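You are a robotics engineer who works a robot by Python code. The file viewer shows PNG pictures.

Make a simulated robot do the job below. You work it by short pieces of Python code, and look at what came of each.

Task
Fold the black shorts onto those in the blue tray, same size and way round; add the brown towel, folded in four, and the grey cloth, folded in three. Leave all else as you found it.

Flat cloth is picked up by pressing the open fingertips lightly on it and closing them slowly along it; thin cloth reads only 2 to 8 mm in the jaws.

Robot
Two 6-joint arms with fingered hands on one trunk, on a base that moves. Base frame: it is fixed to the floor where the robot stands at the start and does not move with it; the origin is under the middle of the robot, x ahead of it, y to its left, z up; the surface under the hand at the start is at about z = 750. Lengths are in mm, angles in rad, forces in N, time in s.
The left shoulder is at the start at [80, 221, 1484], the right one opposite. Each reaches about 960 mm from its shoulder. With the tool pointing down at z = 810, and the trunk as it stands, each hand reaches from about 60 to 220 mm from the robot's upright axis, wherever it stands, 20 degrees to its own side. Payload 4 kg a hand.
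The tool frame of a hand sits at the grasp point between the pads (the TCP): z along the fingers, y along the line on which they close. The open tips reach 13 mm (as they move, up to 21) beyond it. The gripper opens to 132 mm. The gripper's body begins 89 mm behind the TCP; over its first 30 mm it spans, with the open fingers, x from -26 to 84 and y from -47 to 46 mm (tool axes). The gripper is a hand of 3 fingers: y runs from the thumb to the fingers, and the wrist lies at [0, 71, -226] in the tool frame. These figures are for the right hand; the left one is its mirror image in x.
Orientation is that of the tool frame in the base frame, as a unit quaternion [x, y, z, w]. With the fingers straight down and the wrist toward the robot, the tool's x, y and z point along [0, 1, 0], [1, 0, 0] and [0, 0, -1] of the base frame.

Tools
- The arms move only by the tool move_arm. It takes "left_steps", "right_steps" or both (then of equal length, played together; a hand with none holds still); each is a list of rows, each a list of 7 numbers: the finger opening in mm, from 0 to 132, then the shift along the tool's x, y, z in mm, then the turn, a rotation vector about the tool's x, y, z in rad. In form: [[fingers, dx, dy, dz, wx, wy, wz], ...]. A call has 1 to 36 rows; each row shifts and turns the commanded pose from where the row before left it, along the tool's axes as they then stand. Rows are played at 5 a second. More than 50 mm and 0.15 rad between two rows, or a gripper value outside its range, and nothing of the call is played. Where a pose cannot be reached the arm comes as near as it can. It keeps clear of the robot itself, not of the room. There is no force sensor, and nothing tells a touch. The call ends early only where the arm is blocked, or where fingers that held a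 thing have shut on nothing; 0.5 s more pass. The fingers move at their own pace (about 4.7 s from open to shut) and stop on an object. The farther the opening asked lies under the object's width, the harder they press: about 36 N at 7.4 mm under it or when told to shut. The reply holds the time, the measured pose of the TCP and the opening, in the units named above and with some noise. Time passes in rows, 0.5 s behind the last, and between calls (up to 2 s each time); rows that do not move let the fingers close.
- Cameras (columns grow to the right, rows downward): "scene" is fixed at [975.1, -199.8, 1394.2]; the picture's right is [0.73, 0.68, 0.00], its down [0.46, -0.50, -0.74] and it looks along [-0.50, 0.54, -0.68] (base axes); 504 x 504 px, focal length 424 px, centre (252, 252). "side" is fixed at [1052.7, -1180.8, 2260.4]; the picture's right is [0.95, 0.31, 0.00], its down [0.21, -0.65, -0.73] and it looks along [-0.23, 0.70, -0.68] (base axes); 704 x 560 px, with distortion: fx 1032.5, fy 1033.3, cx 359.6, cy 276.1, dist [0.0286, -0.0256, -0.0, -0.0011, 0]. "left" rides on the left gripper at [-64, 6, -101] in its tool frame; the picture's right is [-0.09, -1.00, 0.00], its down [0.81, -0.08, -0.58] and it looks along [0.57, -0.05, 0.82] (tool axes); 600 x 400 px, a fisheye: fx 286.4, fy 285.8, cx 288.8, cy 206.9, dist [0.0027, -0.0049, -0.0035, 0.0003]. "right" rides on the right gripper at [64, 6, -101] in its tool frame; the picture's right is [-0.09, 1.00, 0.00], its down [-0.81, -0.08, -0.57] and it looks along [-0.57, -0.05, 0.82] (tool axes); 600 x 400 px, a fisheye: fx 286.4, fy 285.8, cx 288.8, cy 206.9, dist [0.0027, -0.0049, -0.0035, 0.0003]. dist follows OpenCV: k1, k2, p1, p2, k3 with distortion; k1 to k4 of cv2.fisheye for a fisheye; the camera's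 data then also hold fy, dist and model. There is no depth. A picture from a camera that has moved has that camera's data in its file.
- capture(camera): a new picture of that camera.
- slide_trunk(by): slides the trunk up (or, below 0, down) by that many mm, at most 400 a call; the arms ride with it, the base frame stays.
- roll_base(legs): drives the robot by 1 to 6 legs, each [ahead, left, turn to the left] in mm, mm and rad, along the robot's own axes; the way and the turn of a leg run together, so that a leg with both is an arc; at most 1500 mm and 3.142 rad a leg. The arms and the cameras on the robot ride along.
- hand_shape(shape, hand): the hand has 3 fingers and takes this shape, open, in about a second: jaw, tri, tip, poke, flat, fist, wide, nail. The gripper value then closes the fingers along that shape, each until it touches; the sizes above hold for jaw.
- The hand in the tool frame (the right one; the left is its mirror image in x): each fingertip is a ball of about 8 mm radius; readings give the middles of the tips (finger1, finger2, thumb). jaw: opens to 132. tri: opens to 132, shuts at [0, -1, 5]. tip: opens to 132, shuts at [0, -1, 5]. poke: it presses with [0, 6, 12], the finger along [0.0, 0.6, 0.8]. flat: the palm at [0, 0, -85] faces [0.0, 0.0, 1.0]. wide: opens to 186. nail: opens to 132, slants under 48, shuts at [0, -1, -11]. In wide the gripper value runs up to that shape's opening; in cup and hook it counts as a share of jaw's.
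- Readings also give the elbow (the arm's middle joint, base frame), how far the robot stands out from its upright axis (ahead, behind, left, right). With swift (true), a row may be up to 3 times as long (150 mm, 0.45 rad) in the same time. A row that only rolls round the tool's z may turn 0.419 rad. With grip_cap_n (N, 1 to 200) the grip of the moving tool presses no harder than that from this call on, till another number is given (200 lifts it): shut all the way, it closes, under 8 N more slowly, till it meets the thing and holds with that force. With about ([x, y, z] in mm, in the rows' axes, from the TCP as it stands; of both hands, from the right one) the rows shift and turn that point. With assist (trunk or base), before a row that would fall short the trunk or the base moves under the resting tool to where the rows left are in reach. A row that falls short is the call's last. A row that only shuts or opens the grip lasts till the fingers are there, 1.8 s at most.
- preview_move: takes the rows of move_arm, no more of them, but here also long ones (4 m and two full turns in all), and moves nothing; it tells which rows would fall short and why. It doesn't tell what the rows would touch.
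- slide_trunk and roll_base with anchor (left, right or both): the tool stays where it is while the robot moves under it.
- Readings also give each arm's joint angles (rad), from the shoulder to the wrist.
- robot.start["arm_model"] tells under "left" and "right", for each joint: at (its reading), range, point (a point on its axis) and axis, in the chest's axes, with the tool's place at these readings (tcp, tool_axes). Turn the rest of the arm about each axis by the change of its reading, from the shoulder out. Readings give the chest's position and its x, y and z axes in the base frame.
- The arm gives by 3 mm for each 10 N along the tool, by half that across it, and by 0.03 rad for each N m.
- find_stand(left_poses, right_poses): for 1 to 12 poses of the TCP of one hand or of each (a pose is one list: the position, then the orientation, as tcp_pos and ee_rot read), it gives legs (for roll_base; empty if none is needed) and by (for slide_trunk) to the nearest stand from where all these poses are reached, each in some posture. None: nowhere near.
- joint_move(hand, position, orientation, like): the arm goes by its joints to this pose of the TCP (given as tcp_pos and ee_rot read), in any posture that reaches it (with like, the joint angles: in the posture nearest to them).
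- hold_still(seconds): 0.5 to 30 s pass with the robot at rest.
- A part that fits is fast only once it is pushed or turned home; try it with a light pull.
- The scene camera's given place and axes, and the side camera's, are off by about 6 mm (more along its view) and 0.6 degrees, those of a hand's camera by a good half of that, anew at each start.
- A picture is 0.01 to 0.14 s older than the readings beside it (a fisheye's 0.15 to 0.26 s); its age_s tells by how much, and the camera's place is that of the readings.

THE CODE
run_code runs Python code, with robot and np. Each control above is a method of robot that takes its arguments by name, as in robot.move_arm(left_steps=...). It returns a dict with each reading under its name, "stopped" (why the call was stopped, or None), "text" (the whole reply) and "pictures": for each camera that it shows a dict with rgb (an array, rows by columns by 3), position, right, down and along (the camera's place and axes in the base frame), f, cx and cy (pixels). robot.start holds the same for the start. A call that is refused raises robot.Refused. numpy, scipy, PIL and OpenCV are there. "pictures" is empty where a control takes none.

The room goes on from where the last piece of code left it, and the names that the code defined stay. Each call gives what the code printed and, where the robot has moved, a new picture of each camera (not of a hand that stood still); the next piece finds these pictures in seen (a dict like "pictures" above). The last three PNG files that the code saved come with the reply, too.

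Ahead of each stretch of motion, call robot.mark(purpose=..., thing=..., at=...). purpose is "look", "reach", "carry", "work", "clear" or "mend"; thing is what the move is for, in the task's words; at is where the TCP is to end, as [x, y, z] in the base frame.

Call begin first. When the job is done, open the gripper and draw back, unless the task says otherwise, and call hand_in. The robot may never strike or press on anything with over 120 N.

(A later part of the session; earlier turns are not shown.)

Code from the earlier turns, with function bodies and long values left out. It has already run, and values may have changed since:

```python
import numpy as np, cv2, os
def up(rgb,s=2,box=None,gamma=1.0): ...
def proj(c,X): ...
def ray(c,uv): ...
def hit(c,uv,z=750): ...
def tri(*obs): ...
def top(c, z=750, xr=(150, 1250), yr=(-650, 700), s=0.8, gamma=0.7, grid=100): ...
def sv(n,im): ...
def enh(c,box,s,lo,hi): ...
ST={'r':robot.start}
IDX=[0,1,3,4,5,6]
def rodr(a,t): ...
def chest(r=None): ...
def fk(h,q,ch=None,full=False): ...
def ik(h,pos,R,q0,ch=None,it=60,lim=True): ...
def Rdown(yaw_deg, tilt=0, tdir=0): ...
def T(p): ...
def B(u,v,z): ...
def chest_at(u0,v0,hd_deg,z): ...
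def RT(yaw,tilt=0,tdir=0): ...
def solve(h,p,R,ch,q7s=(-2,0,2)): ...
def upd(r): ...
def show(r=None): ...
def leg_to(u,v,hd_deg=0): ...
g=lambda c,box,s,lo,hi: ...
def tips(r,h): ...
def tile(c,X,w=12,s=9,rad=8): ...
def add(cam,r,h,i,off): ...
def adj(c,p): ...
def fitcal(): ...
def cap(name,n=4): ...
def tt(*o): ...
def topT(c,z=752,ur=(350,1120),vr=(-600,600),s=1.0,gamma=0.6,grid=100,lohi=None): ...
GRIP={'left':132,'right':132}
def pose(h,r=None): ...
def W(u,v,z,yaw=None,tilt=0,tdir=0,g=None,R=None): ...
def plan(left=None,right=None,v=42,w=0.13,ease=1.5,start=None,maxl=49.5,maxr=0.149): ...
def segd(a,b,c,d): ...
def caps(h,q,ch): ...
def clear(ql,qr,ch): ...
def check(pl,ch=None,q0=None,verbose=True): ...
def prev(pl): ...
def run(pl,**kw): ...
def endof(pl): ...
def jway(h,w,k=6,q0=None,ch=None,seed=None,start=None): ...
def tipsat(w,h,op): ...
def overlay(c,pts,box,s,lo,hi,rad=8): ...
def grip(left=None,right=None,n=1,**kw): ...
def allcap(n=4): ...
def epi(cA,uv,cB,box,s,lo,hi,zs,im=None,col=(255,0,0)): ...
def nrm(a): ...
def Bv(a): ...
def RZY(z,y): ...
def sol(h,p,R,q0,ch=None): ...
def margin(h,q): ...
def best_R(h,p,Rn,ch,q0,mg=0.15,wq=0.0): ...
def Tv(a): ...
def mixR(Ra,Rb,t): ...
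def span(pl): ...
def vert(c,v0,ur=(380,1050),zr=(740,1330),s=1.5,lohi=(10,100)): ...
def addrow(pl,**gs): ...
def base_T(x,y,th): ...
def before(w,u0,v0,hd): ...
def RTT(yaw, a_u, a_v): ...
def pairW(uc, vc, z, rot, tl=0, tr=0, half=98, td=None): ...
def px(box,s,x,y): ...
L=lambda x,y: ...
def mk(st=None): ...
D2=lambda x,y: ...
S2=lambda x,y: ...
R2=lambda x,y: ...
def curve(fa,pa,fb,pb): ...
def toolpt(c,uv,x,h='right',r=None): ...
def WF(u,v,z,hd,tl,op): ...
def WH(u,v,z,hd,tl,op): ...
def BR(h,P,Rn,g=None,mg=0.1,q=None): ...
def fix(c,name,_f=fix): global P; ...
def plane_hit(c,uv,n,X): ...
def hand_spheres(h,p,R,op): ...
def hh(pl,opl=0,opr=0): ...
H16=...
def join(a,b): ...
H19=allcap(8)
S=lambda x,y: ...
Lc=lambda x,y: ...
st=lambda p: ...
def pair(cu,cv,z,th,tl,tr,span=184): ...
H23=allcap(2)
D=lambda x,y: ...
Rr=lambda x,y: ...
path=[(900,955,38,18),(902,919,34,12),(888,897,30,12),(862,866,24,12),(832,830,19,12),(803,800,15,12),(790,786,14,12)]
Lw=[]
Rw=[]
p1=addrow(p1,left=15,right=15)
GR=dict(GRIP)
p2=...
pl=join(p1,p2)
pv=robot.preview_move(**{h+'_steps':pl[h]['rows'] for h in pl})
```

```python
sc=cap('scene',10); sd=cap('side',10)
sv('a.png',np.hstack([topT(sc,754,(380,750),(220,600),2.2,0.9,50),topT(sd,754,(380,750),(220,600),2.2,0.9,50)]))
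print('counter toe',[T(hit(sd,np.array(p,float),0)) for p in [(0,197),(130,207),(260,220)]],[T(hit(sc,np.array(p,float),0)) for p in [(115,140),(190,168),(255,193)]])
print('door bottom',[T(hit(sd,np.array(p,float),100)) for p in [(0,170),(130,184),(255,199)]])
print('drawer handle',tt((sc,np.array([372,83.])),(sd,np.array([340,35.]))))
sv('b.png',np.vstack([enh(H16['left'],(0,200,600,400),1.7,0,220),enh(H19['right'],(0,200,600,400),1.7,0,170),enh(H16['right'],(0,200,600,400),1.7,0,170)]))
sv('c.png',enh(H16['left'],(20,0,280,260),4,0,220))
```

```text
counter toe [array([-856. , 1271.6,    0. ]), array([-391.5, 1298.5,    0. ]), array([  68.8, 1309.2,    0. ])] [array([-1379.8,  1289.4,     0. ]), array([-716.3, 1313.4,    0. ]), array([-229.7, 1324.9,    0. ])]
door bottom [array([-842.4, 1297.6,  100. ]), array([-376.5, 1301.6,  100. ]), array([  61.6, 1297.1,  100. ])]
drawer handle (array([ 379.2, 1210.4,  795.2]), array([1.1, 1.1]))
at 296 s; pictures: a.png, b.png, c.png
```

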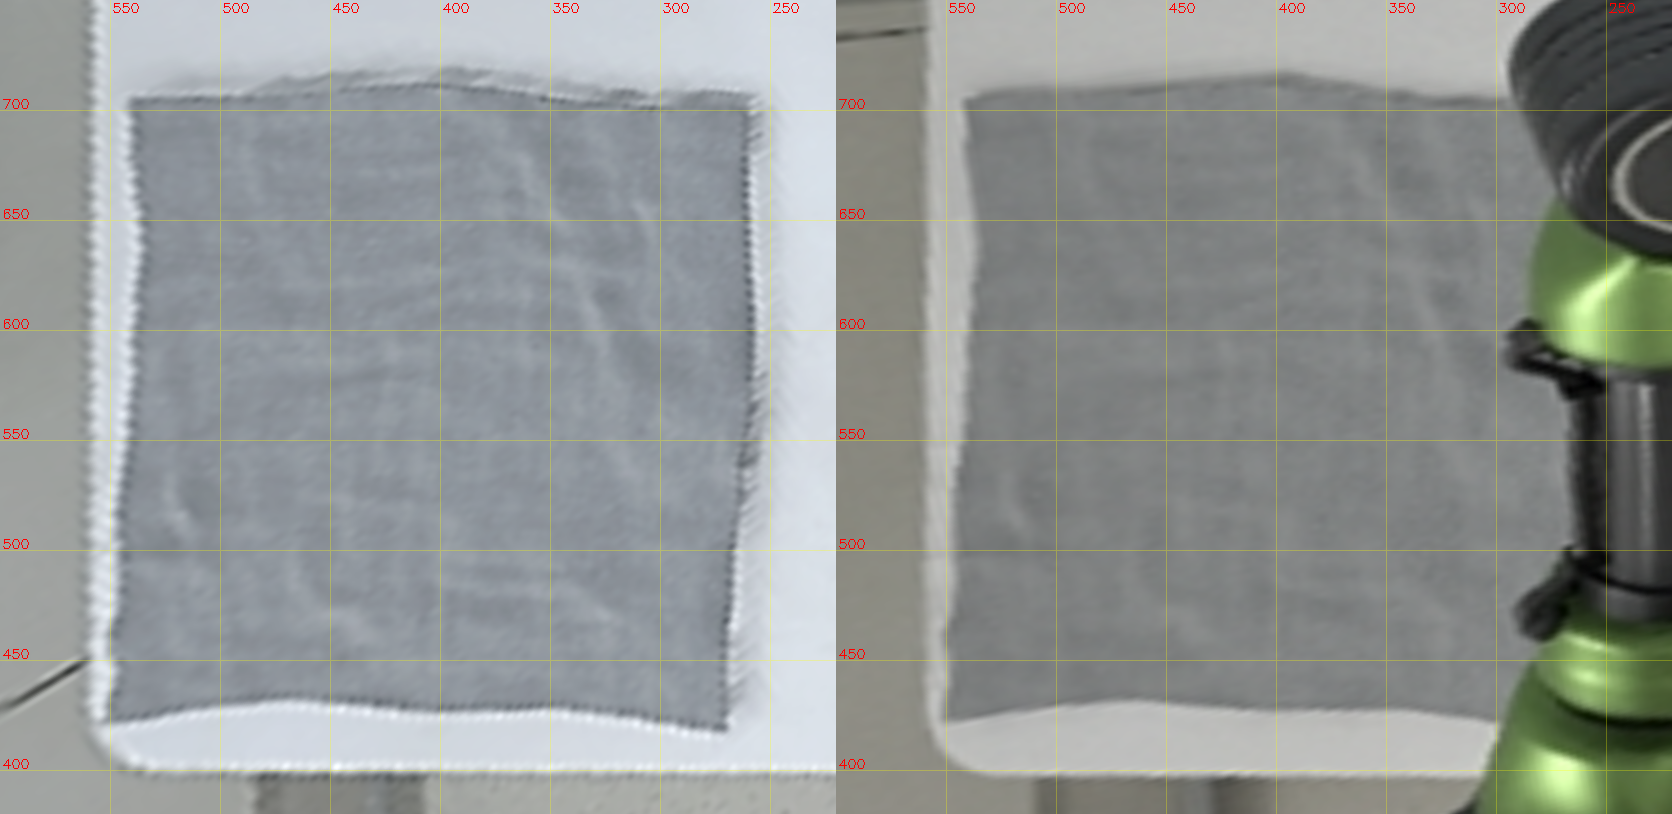

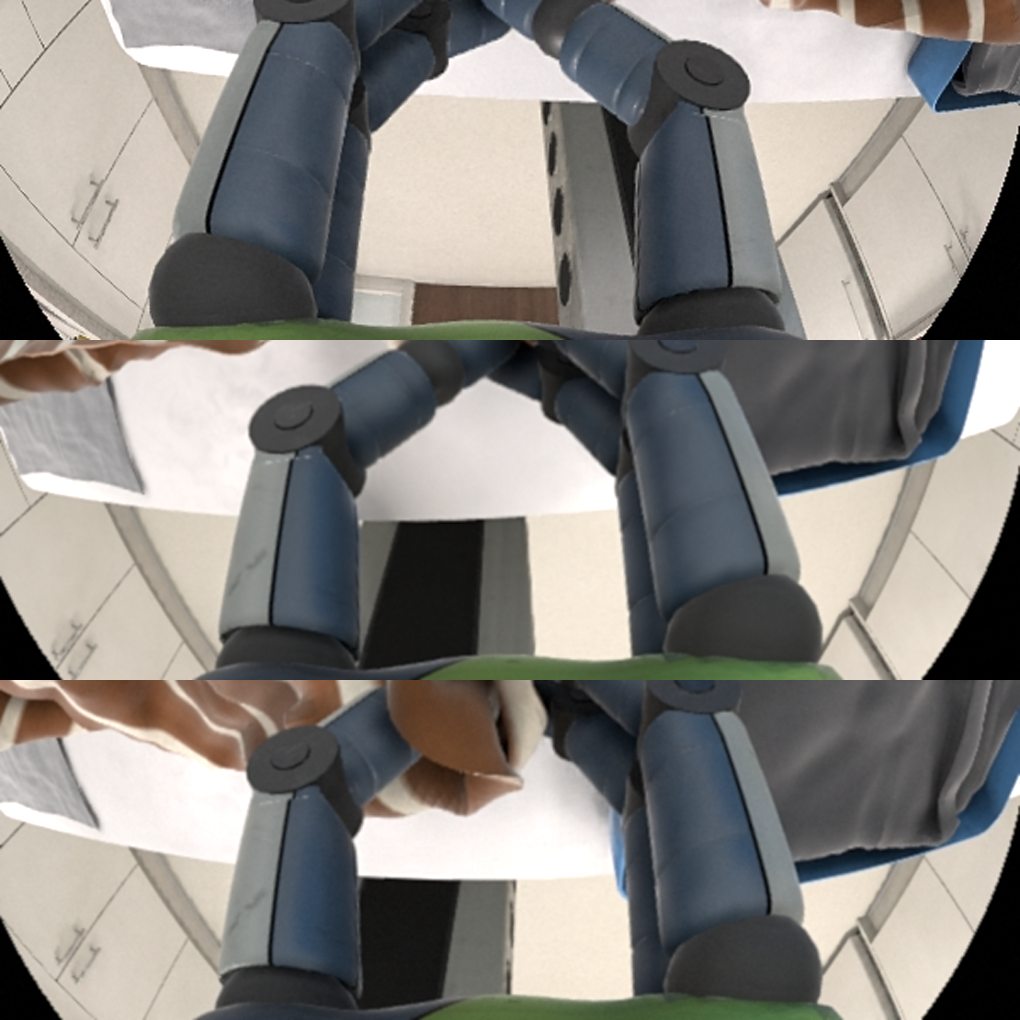

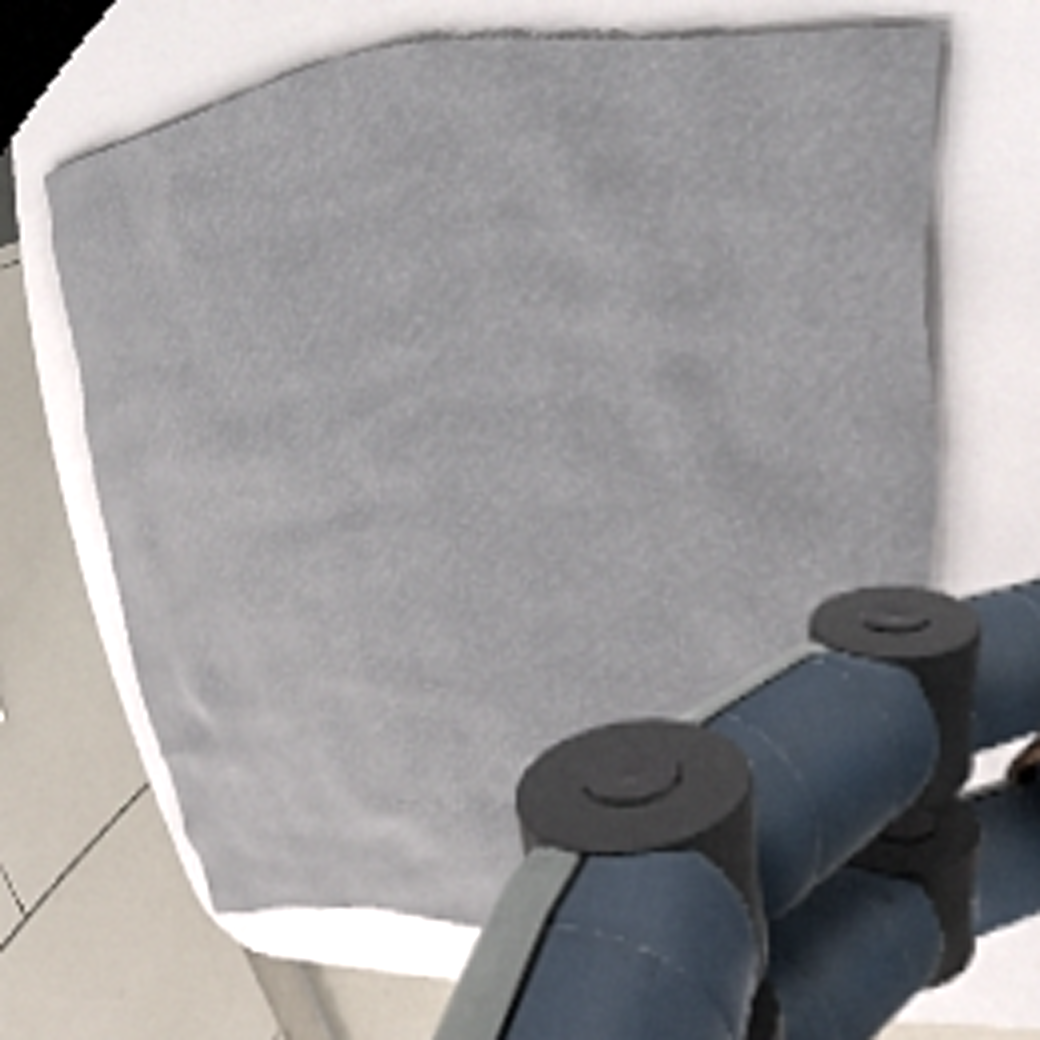

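```python
poses=[('near',424,764),('arc1',480,840),('land1',595,772),('far',700,764),('arc2',620,845),('land2',530,776)]
def ev(u0,v0,cz,yl,yr):
    ch=chest_at(u0,v0,0,cz); print((u0,v0,cz,yl,yr))
    for h,v,yw in [('left',525,yl),('right',287,yr)]:
        o=[]
        for nm,u,z in poses:
            q0=[0,0,0,1.6,.3,-1.4,0.2 if abs(yw)<60 else 2.7]
            q,Rb,e,d=best_R(h,B(u,v,z),RT(yw),ch,q0,mg=0.06); o.append(f"{nm}:{round(e)}/{round(d)} q2 {q[1]:.2f} q4 {q[3]:.2f} q6 {q[5]:.2f} q7 {q[6]:.1f}")
        print('  ',h,' | '.join(o))
ev(100,405,1420,10,-10)
ev(100,500,1420,5,-165)
ev(100,520,1459,10,-165)
ev(125,290,1420,160,-5)
ev(125,290,1459,160,-10)
```

```text
(100, 405, 1420, 10, -10)
   left near:0/12 q2 -0.27 q4 1.80 q6 -1.95 q7 0.6 | arc1:0/24 q2 -0.27 q4 2.02 q6 -1.95 q7 0.6 | land1:0/14 q2 0.15 q4 1.38 q6 -1.95 q7 0.5 | far:0/5 q2 0.72 q4 0.45 q6 -1.75 q7 0.3 | arc2:0/26 q2 0.08 q4 1.68 q6 -1.95 q7 0.5 | land2:0/16 q2 -0.05 q4 1.63 q6 -1.95 q7 0.5
   right near:0/12 q2 -0.26 q4 1.80 q6 -1.95 q7 0.6 | arc1:0/24 q2 -0.26 q4 2.02 q6 -1.95 q7 0.6 | land1:0/14 q2 0.16 q4 1.38 q6 -1.95 q7 0.5 | far:0/5 q2 0.72 q4 0.45 q6 -1.75 q7 0.3 | arc2:0/26 q2 0.08 q4 1.68 q6 -1.95 q7 0.5 | land2:0/16 q2 -0.04 q4 1.63 q6 -1.95 q7 0.5
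(100, 500, 1420, 5, -165)
   left near:0/8 q2 -0.12 q4 1.66 q6 -1.95 q7 0.8 | arc1:0/21 q2 -0.14 q4 1.90 q6 -1.95 q7 0.8 | land1:0/9 q2 0.31 q4 1.17 q6 -1.95 q7 0.6 | far:0/10 q2 0.72 q4 0.45 q6 -1.65 q7 0.4 | arc2:0/23 q2 0.19 q4 1.54 q6 -1.95 q7 0.6 | land2:0/12 q2 0.08 q4 1.48 q6 -1.95 q7 0.6
   right near:0/0 q2 -0.54 q4 1.96 q6 -0.77 q7 2.7 | arc1:0/0 q2 -0.41 q4 2.10 q6 -1.03 q7 2.8 | land1:0/0 q2 -0.09 q4 1.64 q6 -0.89 q7 2.8 | far:0/0 q2 0.20 q4 1.27 q6 -0.81 q7 2.8 | arc2:0/0 q2 -0.03 q4 1.79 q6 -1.09 q7 2.8 | land2:0/0 q2 -0.27 q4 1.81 q6 -0.88 q7 2.8
(100, 520, 1459, 10, -165)
   left near:0/0 q2 0.01 q4 1.39 q6 -1.91 q7 0.8 | arc1:0/12 q2 -0.03 q4 1.68 q6 -1.95 q7 0.9 | land1:0/0 q2 0.50 q4 0.72 q6 -1.82 q7 0.6 | far:0/18 q2 0.65 q4 0.45 q6 -1.41 q7 0.4 | arc2:0/11 q2 0.35 q4 1.21 q6 -1.95 q7 0.7 | land2:0/0 q2 0.27 q4 1.09 q6 -1.93 q7 0.7
   right near:0/0 q2 -0.50 q4 1.82 q6 -0.71 q7 2.5 | arc1:0/0 q2 -0.40 q4 1.98 q6 -0.95 q7 2.7 | land1:0/0 q2 -0.07 q4 1.50 q6 -0.79 q7 2.6 | far:0/0 q2 0.24 q4 1.10 q6 -0.70 q7 2.6 | arc2:0/0 q2 -0.03 q4 1.67 q6 -0.99 q7 2.7 | land2:0/0 q2 -0.24 q4 1.67 q6 -0.80 q7 2.6
(125, 290, 1420, 160, -5)
   left near:0/0 q2 -0.58 q4 1.98 q6 -0.86 q7 2.3 | arc1:0/0 q2 -0.46 q4 2.14 q6 -1.08 q7 2.5 | land1:0/0 q2 -0.15 q4 1.69 q6 -0.94 q7 2.5 | far:0/0 q2 0.14 q4 1.35 q6 -0.88 q7 2.6 | arc2:0/0 q2 -0.09 q4 1.84 q6 -1.14 q7 2.6 | land2:0/0 q2 -0.32 q4 1.85 q6 -0.94 q7 2.5
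   right near:0/5 q2 -0.11 q4 1.65 q6 -1.95 q7 0.9 | arc1:0/19 q2 -0.14 q4 1.90 q6 -1.95 q7 0.9 | land1:0/8 q2 0.27 q4 1.22 q6 -1.95 q7 0.6 | far:0/7 q2 0.72 q4 0.45 q6 -1.69 q7 0.4 | arc2:0/22 q2 0.16 q4 1.58 q6 -1.95 q7 0.7 | land2:0/10 q2 0.07 q4 1.49 q6 -1.95 q7 0.7
(125, 290, 1459, 160, -10)
   left near:0/0 q2 -0.55 q4 1.84 q6 -0.77 q7 2.2 | arc1:0/0 q2 -0.46 q4 2.02 q6 -0.98 q7 2.5 | land1:0/0 q2 -0.13 q4 1.55 q6 -0.83 q7 2.5 | far:0/0 q2 0.17 q4 1.19 q6 -0.76 q7 2.5 | arc2:0/0 q2 -0.09 q4 1.73 q6 -1.03 q7 2.6 | land2:0/0 q2 -0.30 q4 1.72 q6 -0.84 q7 2.4
   right near:0/0 q2 -0.04 q4 1.45 q6 -1.89 q7 0.8 | arc1:0/11 q2 -0.07 q4 1.72 q6 -1.95 q7 0.9 | land1:0/0 q2 0.41 q4 0.87 q6 -1.87 q7 0.6 | far:0/13 q2 0.65 q4 0.45 q6 -1.50 q7 0.4 | arc2:0/12 q2 0.27 q4 1.33 q6 -1.95 q7 0.7 | land2:0/0 q2 0.21 q4 1.18 q6 -1.94 q7 0.7
at 296 s; pictures: none, as the robot has not moved
```

```python
def maxyaw(h,p,ch,tl=0):
    s=1 if h=='left' else -1; q=np.array([0,0,0,1.7,.5,-1.,2.2]); best=None
    for yw in range(130,182,2):
        q2=sol(h,p,RT(s*yw,tl,0),q,ch)
        if q2 is None or abs(q2[6])>2.92: break
        q=q2; best=(yw,q[IDX].round(2).tolist())
    return best
for u0,cz in [(80,1459),(30,1459),(30,1400)]:
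    ch=chest_at(u0,405,0,cz); print(u0,cz)
    for nm,u,z in poses: print('  ',nm,maxyaw('left',B(u,525,z),ch))
for v0 in (-300,-340):
    ch=chest_at(285,v0,0,1459); print('tray',v0)
    for u,z in [(790,900),(850,800),(800,800),(870,880)]: print('  ',u,z,maxyaw('left',B(u,-282,z),ch),maxyaw('right',B(u,-520,z),ch))
```

```text
80 1459
   near (152, [-0.32, -0.41, 1.76, 0.18, -0.67, 2.87])
   arc1 (154, [-0.26, -0.32, 1.92, 0.16, -0.92, 2.9])
   land1 (158, [-0.2, 0.01, 1.41, 0.18, -0.74, 2.86])
   far (162, [-0.16, 0.33, 0.97, 0.17, -0.61, 2.89])
   arc2 (158, [-0.18, 0.05, 1.59, 0.16, -0.95, 2.89])
   land2 (156, [-0.23, -0.16, 1.6, 0.18, -0.76, 2.87])
30 1459
   near (154, [-0.27, -0.29, 1.68, 0.19, -0.7, 2.86])
   arc1 (156, [-0.23, -0.19, 1.81, 0.15, -0.94, 2.91])
   land1 (160, [-0.18, 0.15, 1.25, 0.17, -0.71, 2.88])
   far (164, [-0.15, 0.54, 0.62, 0.18, -0.48, 2.88])
   arc2 (160, [-0.17, 0.18, 1.42, 0.15, -0.92, 2.91])
   land2 (158, [-0.2, -0.03, 1.47, 0.17, -0.76, 2.88])
30 1400
   near (154, [-0.27, -0.33, 1.88, 0.16, -0.87, 2.9])
   arc1 (154, [-0.22, -0.18, 1.98, 0.17, -1.12, 2.89])
   land1 (158, [-0.17, 0.12, 1.46, 0.18, -0.9, 2.87])
   far (162, [-0.15, 0.44, 0.98, 0.16, -0.74, 2.89])
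   arc2 (158, [-0.16, 0.18, 1.59, 0.16, -1.09, 2.9])
   land2 (158, [-0.2, -0.06, 1.67, 0.15, -0.93, 2.92])
tray -300
   790 900 (144, [-0.41, 0.05, 1.74, 0.16, -1.11, 2.91]) (168, [0.03, -0.07, 1.87, 0.17, -1.13, 2.88])
   850 800 (148, [-0.37, 0.22, 1.24, 0.18, -0.78, 2.87]) (170, [0.02, 0.1, 1.39, 0.17, -0.81, 2.87])
   800 800 (146, [-0.41, 0.08, 1.41, 0.17, -0.81, 2.89]) (170, [0.03, -0.04, 1.55, 0.17, -0.83, 2.87])
   870 880 (148, [-0.35, 0.24, 1.44, 0.16, -1.0, 2.9]) (170, [0.02, 0.14, 1.58, 0.15, -1.03, 2.91])
tray -340
   790 900 (148, [-0.33, 0.01, 1.79, 0.17, -1.12, 2.89]) (164, [-0.07, -0.06, 1.87, 0.15, -1.13, 2.91])
   850 800 (152, [-0.3, 0.17, 1.29, 0.18, -0.79, 2.87]) (166, [-0.06, 0.1, 1.39, 0.16, -0.81, 2.89])
   800 800 (150, [-0.33, 0.04, 1.46, 0.18, -0.82, 2.87]) (166, [-0.07, -0.03, 1.54, 0.15, -0.83, 2.9])
   870 880 (152, [-0.28, 0.21, 1.49, 0.16, -1.01, 2.9]) (164, [-0.05, 0.14, 1.57, 0.17, -1.04, 2.88])
at 296 s; pictures: none, as the robot has not moved
```

```python
import inspect
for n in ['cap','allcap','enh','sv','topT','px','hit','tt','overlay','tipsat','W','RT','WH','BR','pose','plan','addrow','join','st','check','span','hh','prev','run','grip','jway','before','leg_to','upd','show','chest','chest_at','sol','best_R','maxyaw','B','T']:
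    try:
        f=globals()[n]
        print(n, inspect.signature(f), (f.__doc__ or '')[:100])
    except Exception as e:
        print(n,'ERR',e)
show()
print(GRIP)
print(ST['r'].keys())
print(ST['r']['text'])
```

```text
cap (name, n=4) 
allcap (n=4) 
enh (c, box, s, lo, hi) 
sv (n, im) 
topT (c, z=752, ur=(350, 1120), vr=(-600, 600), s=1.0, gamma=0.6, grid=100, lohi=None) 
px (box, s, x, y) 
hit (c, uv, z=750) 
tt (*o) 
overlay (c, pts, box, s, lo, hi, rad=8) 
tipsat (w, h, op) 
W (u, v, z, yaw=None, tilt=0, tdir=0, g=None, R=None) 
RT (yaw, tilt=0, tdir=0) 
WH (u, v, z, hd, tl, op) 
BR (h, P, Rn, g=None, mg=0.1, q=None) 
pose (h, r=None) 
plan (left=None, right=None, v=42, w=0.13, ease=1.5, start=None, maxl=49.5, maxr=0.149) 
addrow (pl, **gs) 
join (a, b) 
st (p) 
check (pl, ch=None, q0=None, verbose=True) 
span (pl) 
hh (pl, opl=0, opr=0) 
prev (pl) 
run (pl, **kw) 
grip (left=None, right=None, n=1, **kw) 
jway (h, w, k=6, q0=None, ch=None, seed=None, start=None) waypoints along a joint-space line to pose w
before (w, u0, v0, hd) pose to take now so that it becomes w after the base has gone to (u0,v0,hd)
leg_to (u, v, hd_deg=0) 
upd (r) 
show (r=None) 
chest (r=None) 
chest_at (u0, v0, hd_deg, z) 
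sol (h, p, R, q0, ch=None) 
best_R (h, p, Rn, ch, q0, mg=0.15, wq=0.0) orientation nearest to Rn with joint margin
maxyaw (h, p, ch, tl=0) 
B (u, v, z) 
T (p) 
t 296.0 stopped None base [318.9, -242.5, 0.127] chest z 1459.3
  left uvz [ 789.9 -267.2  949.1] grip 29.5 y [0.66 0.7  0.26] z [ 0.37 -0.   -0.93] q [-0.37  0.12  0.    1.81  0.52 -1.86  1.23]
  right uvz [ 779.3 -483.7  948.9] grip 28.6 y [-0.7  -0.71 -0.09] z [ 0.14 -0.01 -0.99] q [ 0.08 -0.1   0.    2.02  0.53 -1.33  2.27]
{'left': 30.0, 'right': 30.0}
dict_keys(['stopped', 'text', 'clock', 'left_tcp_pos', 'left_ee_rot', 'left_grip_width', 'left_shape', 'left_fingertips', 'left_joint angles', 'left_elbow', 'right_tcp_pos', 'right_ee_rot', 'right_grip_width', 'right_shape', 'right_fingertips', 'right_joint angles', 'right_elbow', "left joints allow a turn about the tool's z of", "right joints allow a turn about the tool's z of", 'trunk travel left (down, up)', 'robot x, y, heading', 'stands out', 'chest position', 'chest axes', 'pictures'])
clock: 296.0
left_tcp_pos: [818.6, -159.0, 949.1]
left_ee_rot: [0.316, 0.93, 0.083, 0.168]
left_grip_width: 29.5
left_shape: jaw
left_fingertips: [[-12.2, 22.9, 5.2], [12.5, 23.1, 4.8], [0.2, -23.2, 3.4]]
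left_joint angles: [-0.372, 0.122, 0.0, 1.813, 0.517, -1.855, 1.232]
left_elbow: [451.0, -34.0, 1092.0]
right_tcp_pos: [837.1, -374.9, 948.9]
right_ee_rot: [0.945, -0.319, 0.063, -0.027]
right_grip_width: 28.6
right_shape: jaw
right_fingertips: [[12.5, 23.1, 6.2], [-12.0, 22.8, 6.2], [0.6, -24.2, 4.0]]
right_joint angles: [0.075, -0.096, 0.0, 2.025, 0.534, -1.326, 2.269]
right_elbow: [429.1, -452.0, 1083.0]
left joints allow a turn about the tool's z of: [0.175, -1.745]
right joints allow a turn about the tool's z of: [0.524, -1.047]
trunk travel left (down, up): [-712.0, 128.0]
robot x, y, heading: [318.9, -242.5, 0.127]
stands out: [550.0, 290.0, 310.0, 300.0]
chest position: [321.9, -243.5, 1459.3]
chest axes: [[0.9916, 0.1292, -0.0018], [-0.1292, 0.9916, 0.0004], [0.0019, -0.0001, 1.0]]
at 296 s; pictures: none, as the robot has not moved
```

```python
cs=cap('scene',6); cd=cap('side',6)
print(type(cs), cs.keys() if hasattr(cs,'keys') else None)
from PIL import Image
sv('scene.png',enh(cs,(0,0,504,504),2,0,255))
sv('side.png',enh(cd,(0,0,704,560),1.6,0,255))
im=topT(cd,752,(350,1120),(-700,650),1.0)
sv('top.png',im)
```

```text
<class 'dict'> dict_keys(['position', 'right', 'down', 'along', 'f', 'cx', 'cy', 'age_s', 'rgb', 'rgbf', 'r'])
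at 296 s; pictures: scene.png, side.png, top.png
```

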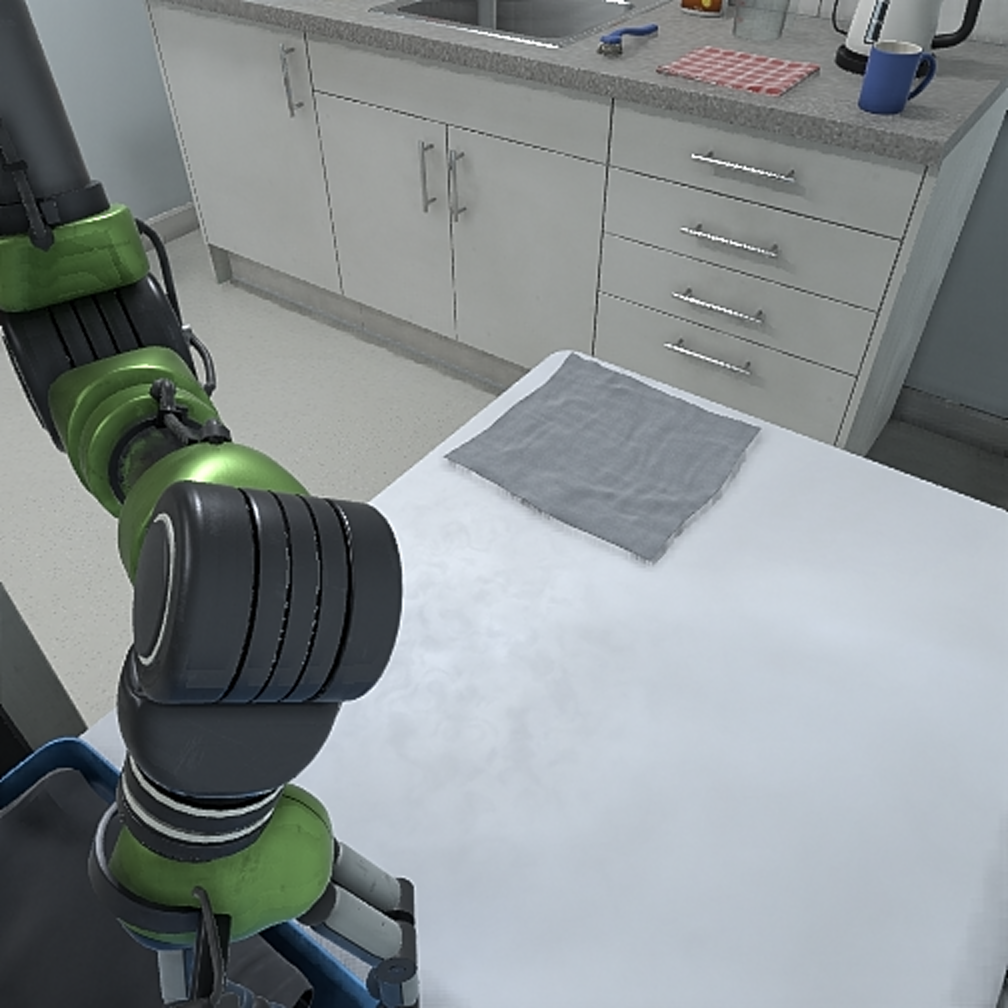

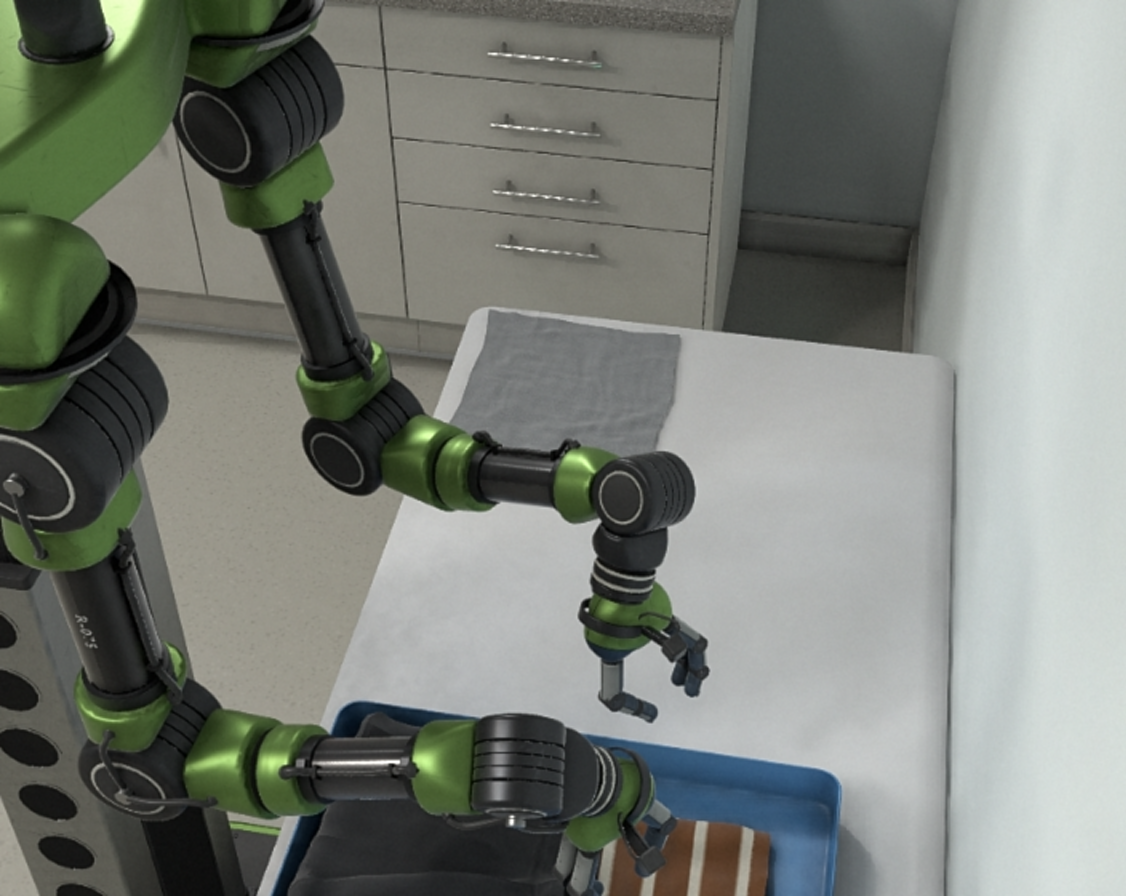

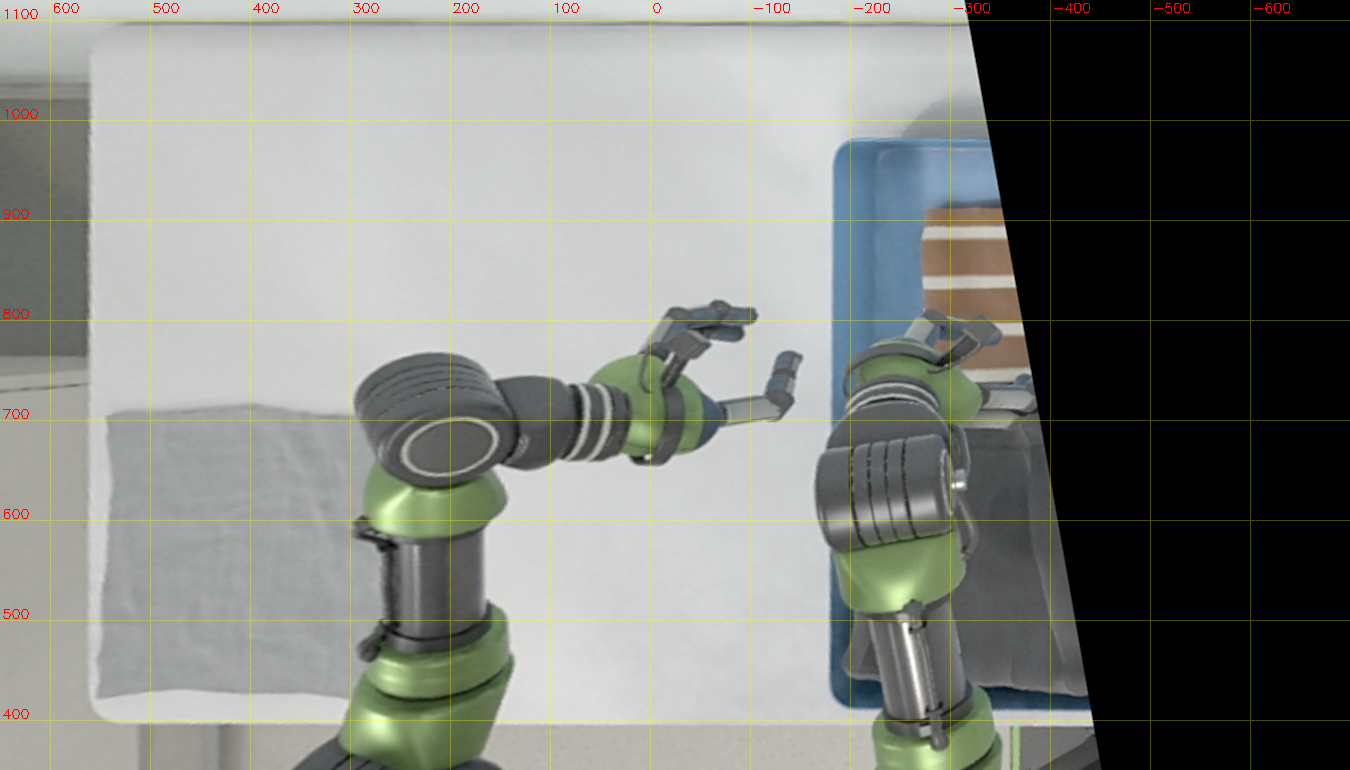

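```python
for u0 in (20,50,80):
    ch=chest_at(u0,405,0,1459)
    out=[]
    for (u,z) in ((435,763),(435,860),(520,845),(595,775),(690,763),(690,860),(530,763)):
        try:
            out.append((maxyaw('left',B(u,525,z),ch),maxyaw('right',B(u,287,z),ch)))
        except Exception as e:
            out.append(str(e))
    print(u0,out)
print(leg_to(105,130,0),leg_to(50,405,0))
```

```text
20 [((156, [-0.26, -0.24, 1.63, 0.16, -0.71, 2.9]), (154, [-0.27, -0.24, 1.63, 0.18, -0.71, 2.86])), ((154, [-0.25, -0.28, 1.95, 0.16, -0.99, 2.9]), (154, [-0.27, -0.28, 1.95, 0.14, -0.99, 2.92])), ((156, [-0.2, -0.06, 1.7, 0.18, -0.97, 2.87]), (156, [-0.21, -0.06, 1.7, 0.16, -0.97, 2.89])), ((160, [-0.17, 0.17, 1.22, 0.17, -0.71, 2.88]), (160, [-0.19, 0.18, 1.22, 0.16, -0.71, 2.9])), ((164, [-0.15, 0.55, 0.61, 0.18, -0.47, 2.88]), (164, [-0.16, 0.55, 0.61, 0.16, -0.47, 2.91])), ((160, [-0.14, 0.41, 1.13, 0.18, -0.87, 2.87]), (160, [-0.15, 0.42, 1.13, 0.16, -0.86, 2.88])), ((158, [-0.2, 0.0, 1.39, 0.18, -0.72, 2.86]), (158, [-0.21, 0.0, 1.39, 0.17, -0.72, 2.88]))]
50 [((154, [-0.28, -0.31, 1.69, 0.18, -0.7, 2.87]), (154, [-0.3, -0.31, 1.69, 0.15, -0.7, 2.9])), ((152, [-0.27, -0.36, 2.01, 0.17, -0.98, 2.87]), (152, [-0.29, -0.35, 2.01, 0.15, -0.98, 2.9])), ((156, [-0.21, -0.14, 1.78, 0.16, -0.96, 2.89]), (156, [-0.23, -0.13, 1.78, 0.15, -0.96, 2.91])), ((160, [-0.19, 0.09, 1.33, 0.16, -0.73, 2.9]), (158, [-0.19, 0.09, 1.33, 0.18, -0.74, 2.86])), ((162, [-0.16, 0.41, 0.85, 0.19, -0.57, 2.86]), (162, [-0.17, 0.41, 0.85, 0.17, -0.57, 2.88])), ((160, [-0.15, 0.32, 1.27, 0.16, -0.91, 2.89]), (160, [-0.16, 0.32, 1.27, 0.15, -0.91, 2.9])), ((158, [-0.22, -0.08, 1.48, 0.17, -0.72, 2.89]), (158, [-0.23, -0.08, 1.48, 0.15, -0.72, 2.91]))]
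80 [((152, [-0.31, -0.39, 1.74, 0.19, -0.68, 2.85]), (152, [-0.33, -0.38, 1.74, 0.16, -0.68, 2.89])), ((152, [-0.3, -0.43, 2.06, 0.15, -0.94, 2.91]), (150, [-0.32, -0.43, 2.06, 0.16, -0.95, 2.89])), ((156, [-0.24, -0.21, 1.85, 0.15, -0.95, 2.92]), (154, [-0.25, -0.21, 1.85, 0.16, -0.96, 2.89])), ((158, [-0.2, 0.01, 1.42, 0.18, -0.75, 2.87]), (158, [-0.21, 0.01, 1.42, 0.16, -0.75, 2.89])), ((162, [-0.17, 0.3, 1.01, 0.16, -0.63, 2.9]), (162, [-0.18, 0.3, 1.01, 0.15, -0.63, 2.92])), ((160, [-0.16, 0.23, 1.39, 0.15, -0.94, 2.91]), (158, [-0.17, 0.24, 1.39, 0.17, -0.95, 2.87])), ((158, [-0.24, -0.15, 1.55, 0.15, -0.71, 2.92]), (156, [-0.25, -0.15, 1.55, 0.17, -0.72, 2.88]))]
[-180.0583414084835, 412.3800300285662, 0.007390352403563366] [-236.07426453441425, 687.1755436896722, 0.007390352403563366]
at 296 s; pictures: none, as the robot has not moved
```

```python
l1=leg_to(100,125,0)
l2=[-55,280,0]
print(l1,l2)
robot.mark(purpose='reach',thing='grey cloth',at=[float(x) for x in B(440,525,765)])
r=robot.roll_base(legs=[[float(x) for x in l1],l2]); upd(r); show()
print(T(np.array(r['robot x, y, heading'][:2]+[0])), np.degrees(r['robot x, y, heading'][2])-7.7)
```

```text
[-185.03984277024193, 407.36157690478996, 0.007390352403563366] [-55, 280, 0]
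t 301.1 stopped None base [-13.6, 407.9, 0.13] chest z 1459.3
  left uvz [549.5 422.9 948.5] grip 29.5 y [0.65 0.71 0.27] z [ 0.37  0.   -0.93] q [-0.37  0.12  0.    1.82  0.51 -1.84  1.24]
  right uvz [539.2 206.  948.4] grip 28.6 y [-0.7  -0.71 -0.09] z [ 0.14 -0.01 -0.99] q [ 0.08 -0.1   0.    2.02  0.53 -1.33  2.27]
[ 41.2 406.    0. ] -0.2515486632992978
at 301 s; pictures: scene, right, left, side
```

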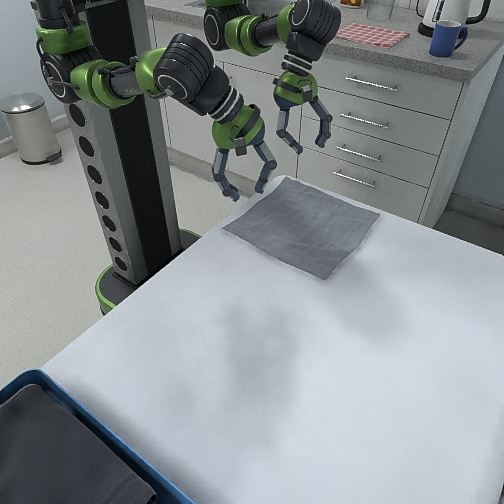

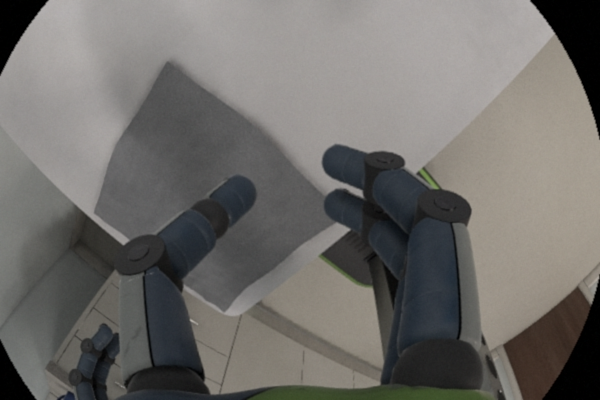

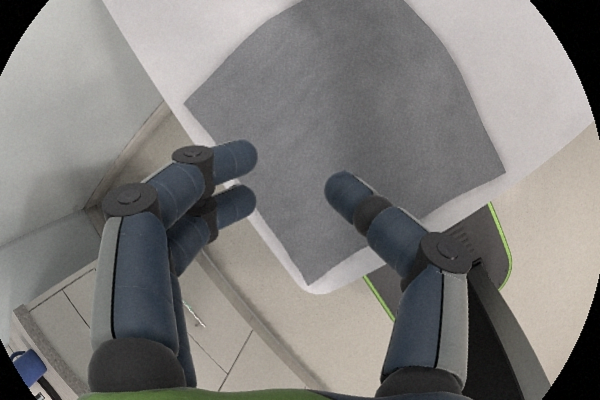

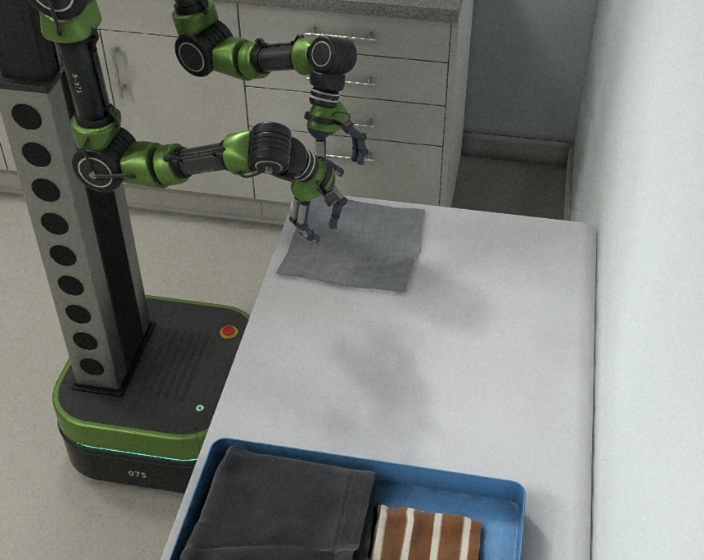

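```python
cl=cap('left',5); cr=cap('right',5); cs=cap('scene',6); cd=cap('side',6)
ims=[topT(c,754,(370,750),(220,600),2.0,grid=50) for c in (cl,cr,cs,cd)]
def cat(ims,nc=2):
    A_=[np.array(i) for i in ims]
    rows=[np.concatenate(A_[k:k+nc],1) for k in range(0,len(A_),nc)]
    return np.concatenate(rows,0)
print(type(ims[0]))
sv('top.png',cat(ims) if isinstance(ims[0],np.ndarray) else Image.fromarray(cat(ims)))
```

```text
<class 'numpy.ndarray'>
at 301 s; pictures: top.png
```

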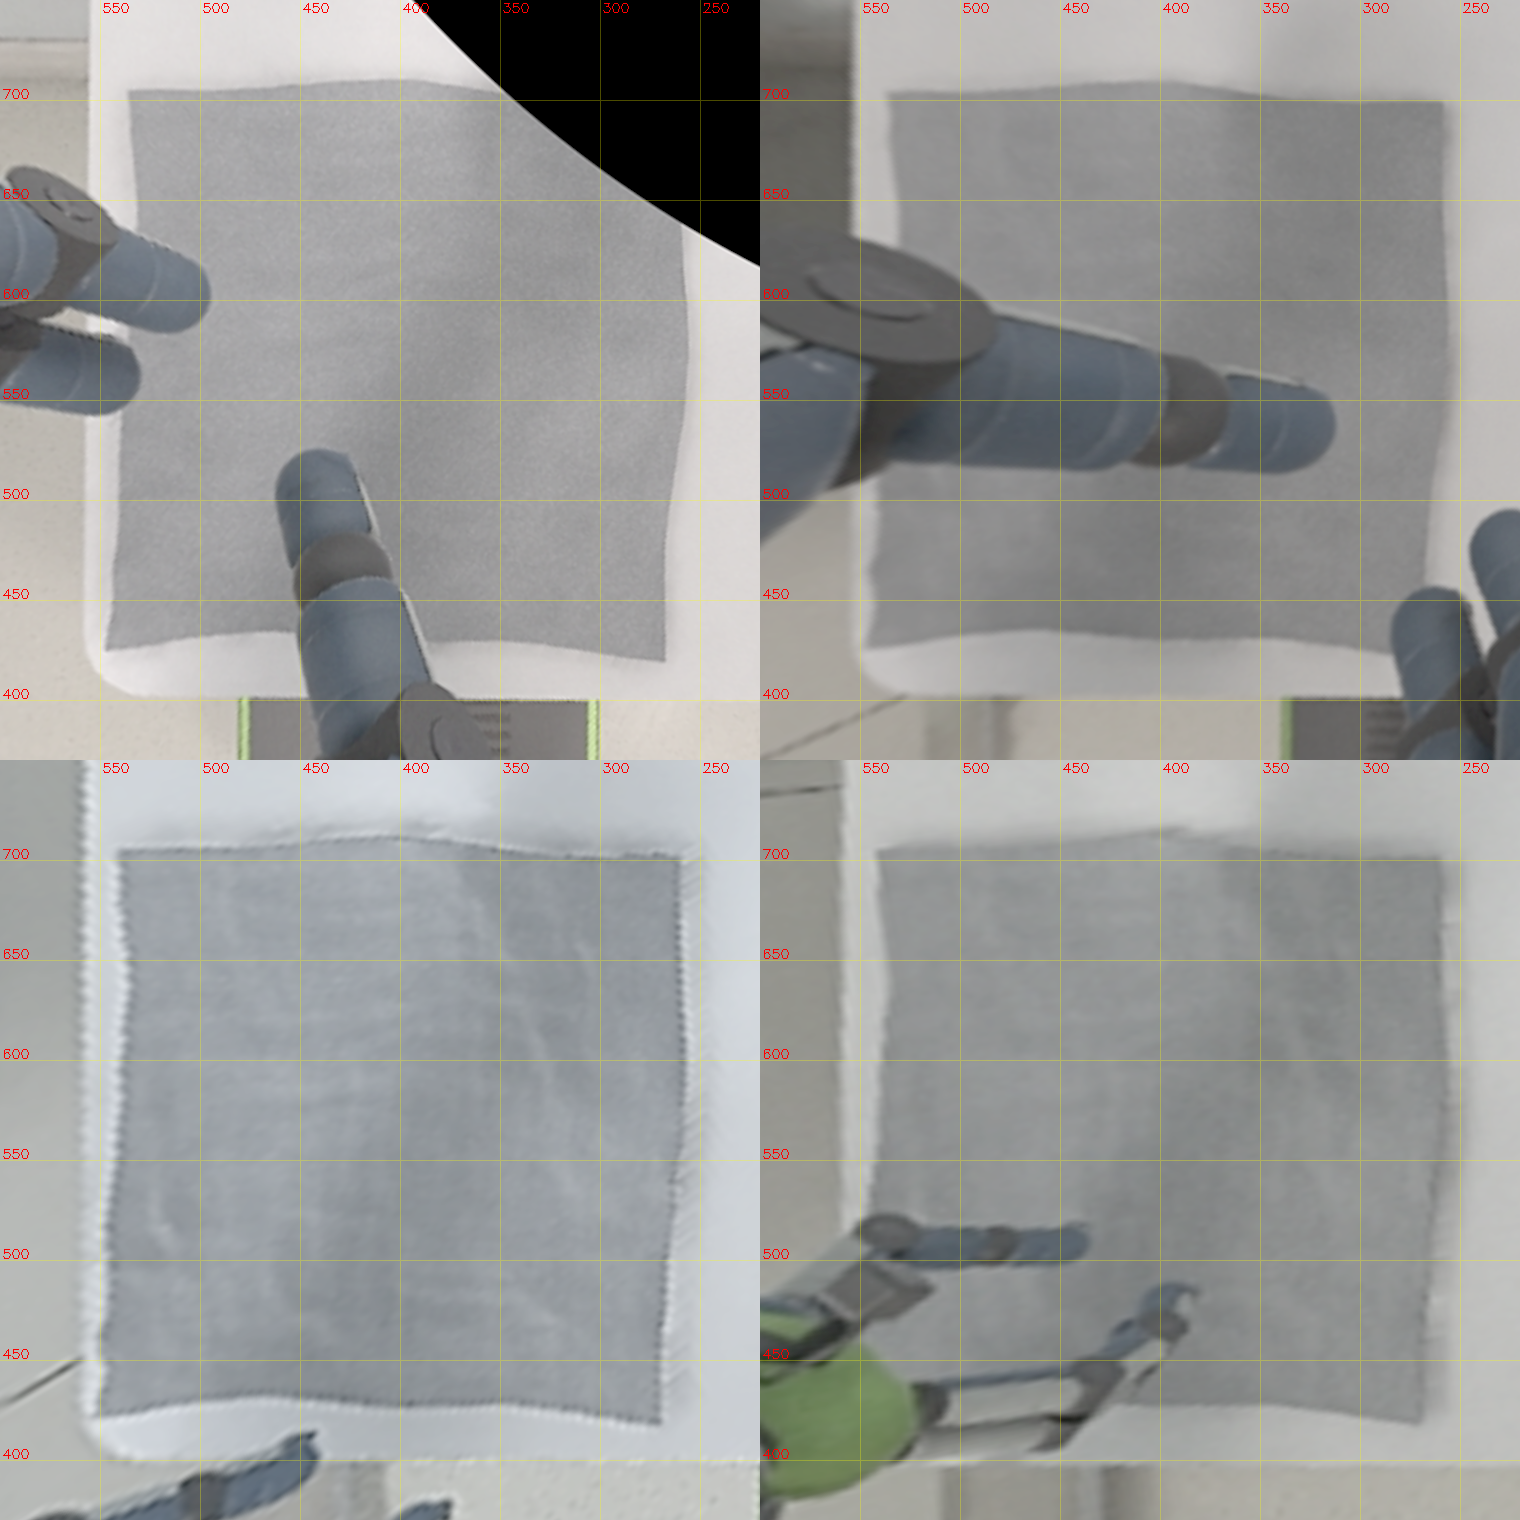

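```python
r=ST['r']
for chz in (1459,1580):
    ch=chest_at(41,406,-0.25,chz)
    for yaw in (0,20):
        out=[]
        for (u,z) in ((435,763),(520,832),(595,775),(690,763),(610,832),(530,770),(530,920)):
            s=sol('left',B(u,525,z),RT(yaw),np.array([0.,0.1,0,1.4,0.2,-1.7,0.3]),ch)
            out.append(s)
        print(chz,yaw)
        for o in out: print('   ',o)
```

```text
1459 0
    None
    None
    [-0.17840825  0.67585614  0.          0.41454172  0.12142628 -1.78147259
  0.16477109]
    None
    None
    [-0.20272375  0.35667493  0.          0.94584242  0.14696596 -1.9887759
  0.21816227]
    None
1459 20
    [-0.19426919  0.0445      0.          1.34429568  0.37644351 -1.98604869
  0.59383459]
    None
    [-0.13593438  0.60780483  0.          0.54188259  0.31567762 -1.77975566
  0.4536812 ]
    None
    [-0.13196192  0.55211151  0.          0.82133473  0.33678642 -1.99302108
  0.52521468]
    [-0.15498385  0.32562783  0.          0.9924963   0.34304578 -1.93337721
  0.5281275 ]
    None
1580 0
    [-0.25310996  0.33138413  0.          0.53297145  0.16626533 -1.54905357
  0.19385035]
    [-0.20731574  0.45707949  0.          0.58757619  0.13899275 -1.73286346
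  0.18427617]
    None
    None
    None
    None
    None
1580 20
    [-0.19495459  0.28117506  0.          0.61445816  0.3438965  -1.52305905
  0.41918214]
    [-0.15863607  0.41100449  0.          0.66505569  0.32505855 -1.70345357
  0.44976352]
    None
    None
    None
    None
    None
at 301 s; pictures: none, as the robot has not moved
```

```python
L0=(435,523); R0=(429,290)
pl=plan(left=[W(445,515,835,145,0,0),W(L0[0],L0[1],785,151),W(L0[0],L0[1],763.3,151)],
        right=[W(438,283,835,-149),W(R0[0],R0[1],785,-151),W(R0[0],R0[1],763.3,-151)],v=38,w=0.14,ease=2.5)
print(type(pl), pl.keys() if hasattr(pl,'keys') else len(pl))
check(pl); print(hh(pl,30,30)); prev(pl)
```

```text
<class 'dict'> dict_keys(['left', 'right'])
left rows 18 bad [] 
   qmin [-0.37 -0.31  1.67  0.24 -1.84  1.23] qmax [-0.25  0.12  1.97  0.54 -0.72  2.77] maxstep 0.13 elbow z 1083
right rows 18 bad [] 
   qmin [-0.29 -0.31  1.68  0.2  -1.32  2.27] qmax [ 0.07 -0.09  2.07  0.53 -0.71  2.83] maxstep 0.12 elbow z 1082
arm-arm clearance 110 at 0
[106, 107, 112, 120, 123, 121, 120, 119, 119, 121, 124, 128, 133, 138, 144, 149, 151, 152, 152]
every row is in reach
left fingertips at the last pose, as now bent (base frame): [[344.0, 596.0, 758.0], [335.0, 573.0, 758.0], [384.0, 568.0, 759.0]]
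right fingertips at the last pose, as now bent (base frame): [[376.0, 321.0, 758.0], [361.0, 340.0, 758.0], [406.0, 359.0, 760.0]]
at 301 s; pictures: scene, side
```

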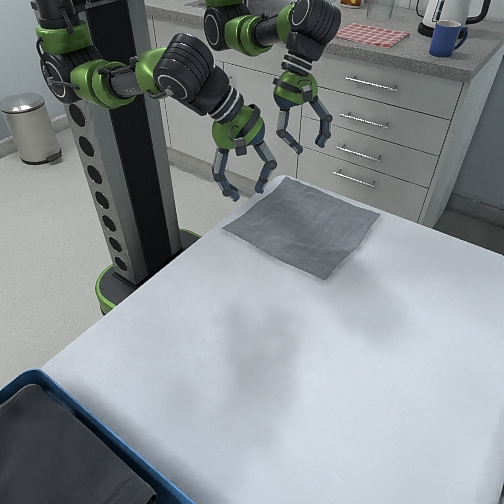

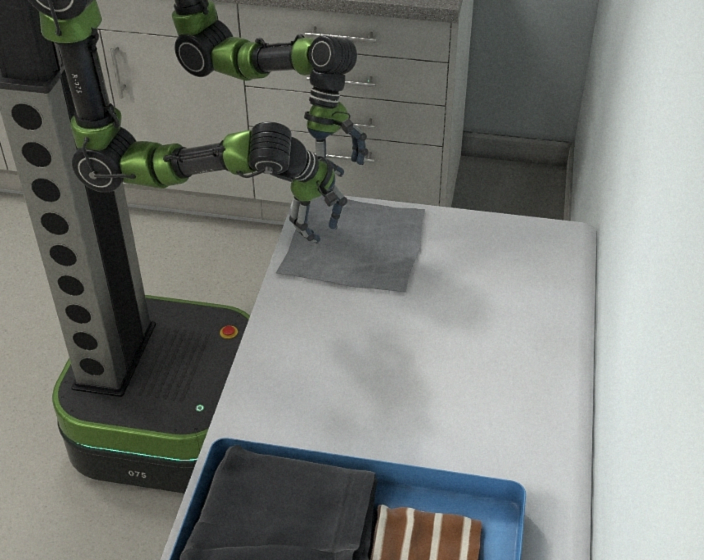

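```python
L0=(436.5,523); R0=(430.5,290)
pl=plan(left=[W(446,515,835,146,0,0),W(L0[0],L0[1],785,153),W(L0[0],L0[1],763.3,153)],
        right=[W(439,283,835,-150),W(R0[0],R0[1],785,-153),W(R0[0],R0[1],763.3,-153)],v=38,w=0.14,ease=2.5)
check(pl)
t=robot.preview_move(left_steps=pl['left'],right_steps=pl['right'])['text'] if isinstance(pl['left'],list) else None
print(t[:200] if t else type(pl['left']))
assert t is None or 'every row is in reach' in t
robot.mark(purpose='reach',thing='grey cloth',at=[float(x) for x in B(L0[0],L0[1],763.3)])
run(pl)
```

```text
left rows 18 bad [] 
   qmin [-0.37 -0.3   1.67  0.2  -1.84  1.23] qmax [-0.25  0.12  1.97  0.54 -0.71  2.84] maxstep 0.13 elbow z 1083
right rows 18 bad [] 
   qmin [-0.3  -0.31  1.68  0.16 -1.32  2.27] qmax [ 0.07 -0.09  2.07  0.53 -0.7   2.88] maxstep 0.12 elbow z 1082
arm-arm clearance 110 at 0
<class 'dict'>
t 305.3 stopped None base [-13.6, 407.8, 0.13] chest z 1459.4
  left uvz [435.9 523.7 765. ] grip 30.1 y [-0.89  0.46 -0.  ] z [ 0. -0. -1.] q [-0.27 -0.29  0.    1.68  0.2  -0.71  2.84]
  right uvz [430.4 290.6 764.9] grip 29.2 y [-0.89 -0.46 -0.  ] z [ 0. -0. -1.] q [-0.3  -0.3   0.    1.69  0.18 -0.7   2.87]
  err left [-0.6  0.7  1.7] 0.005 tips [[-12.2, 22.9, 5.2], [12.5, 23.1, 4.8], [0.2, -23.2, 3.4]]
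  err right [-0.1  0.6  1.6] 0.003 tips [[12.5, 23.1, 6.2], [-12.3, 23.5, 4.5], [0.6, -24.2, 4.0]]
at 305 s; pictures: scene, right, left, side
```

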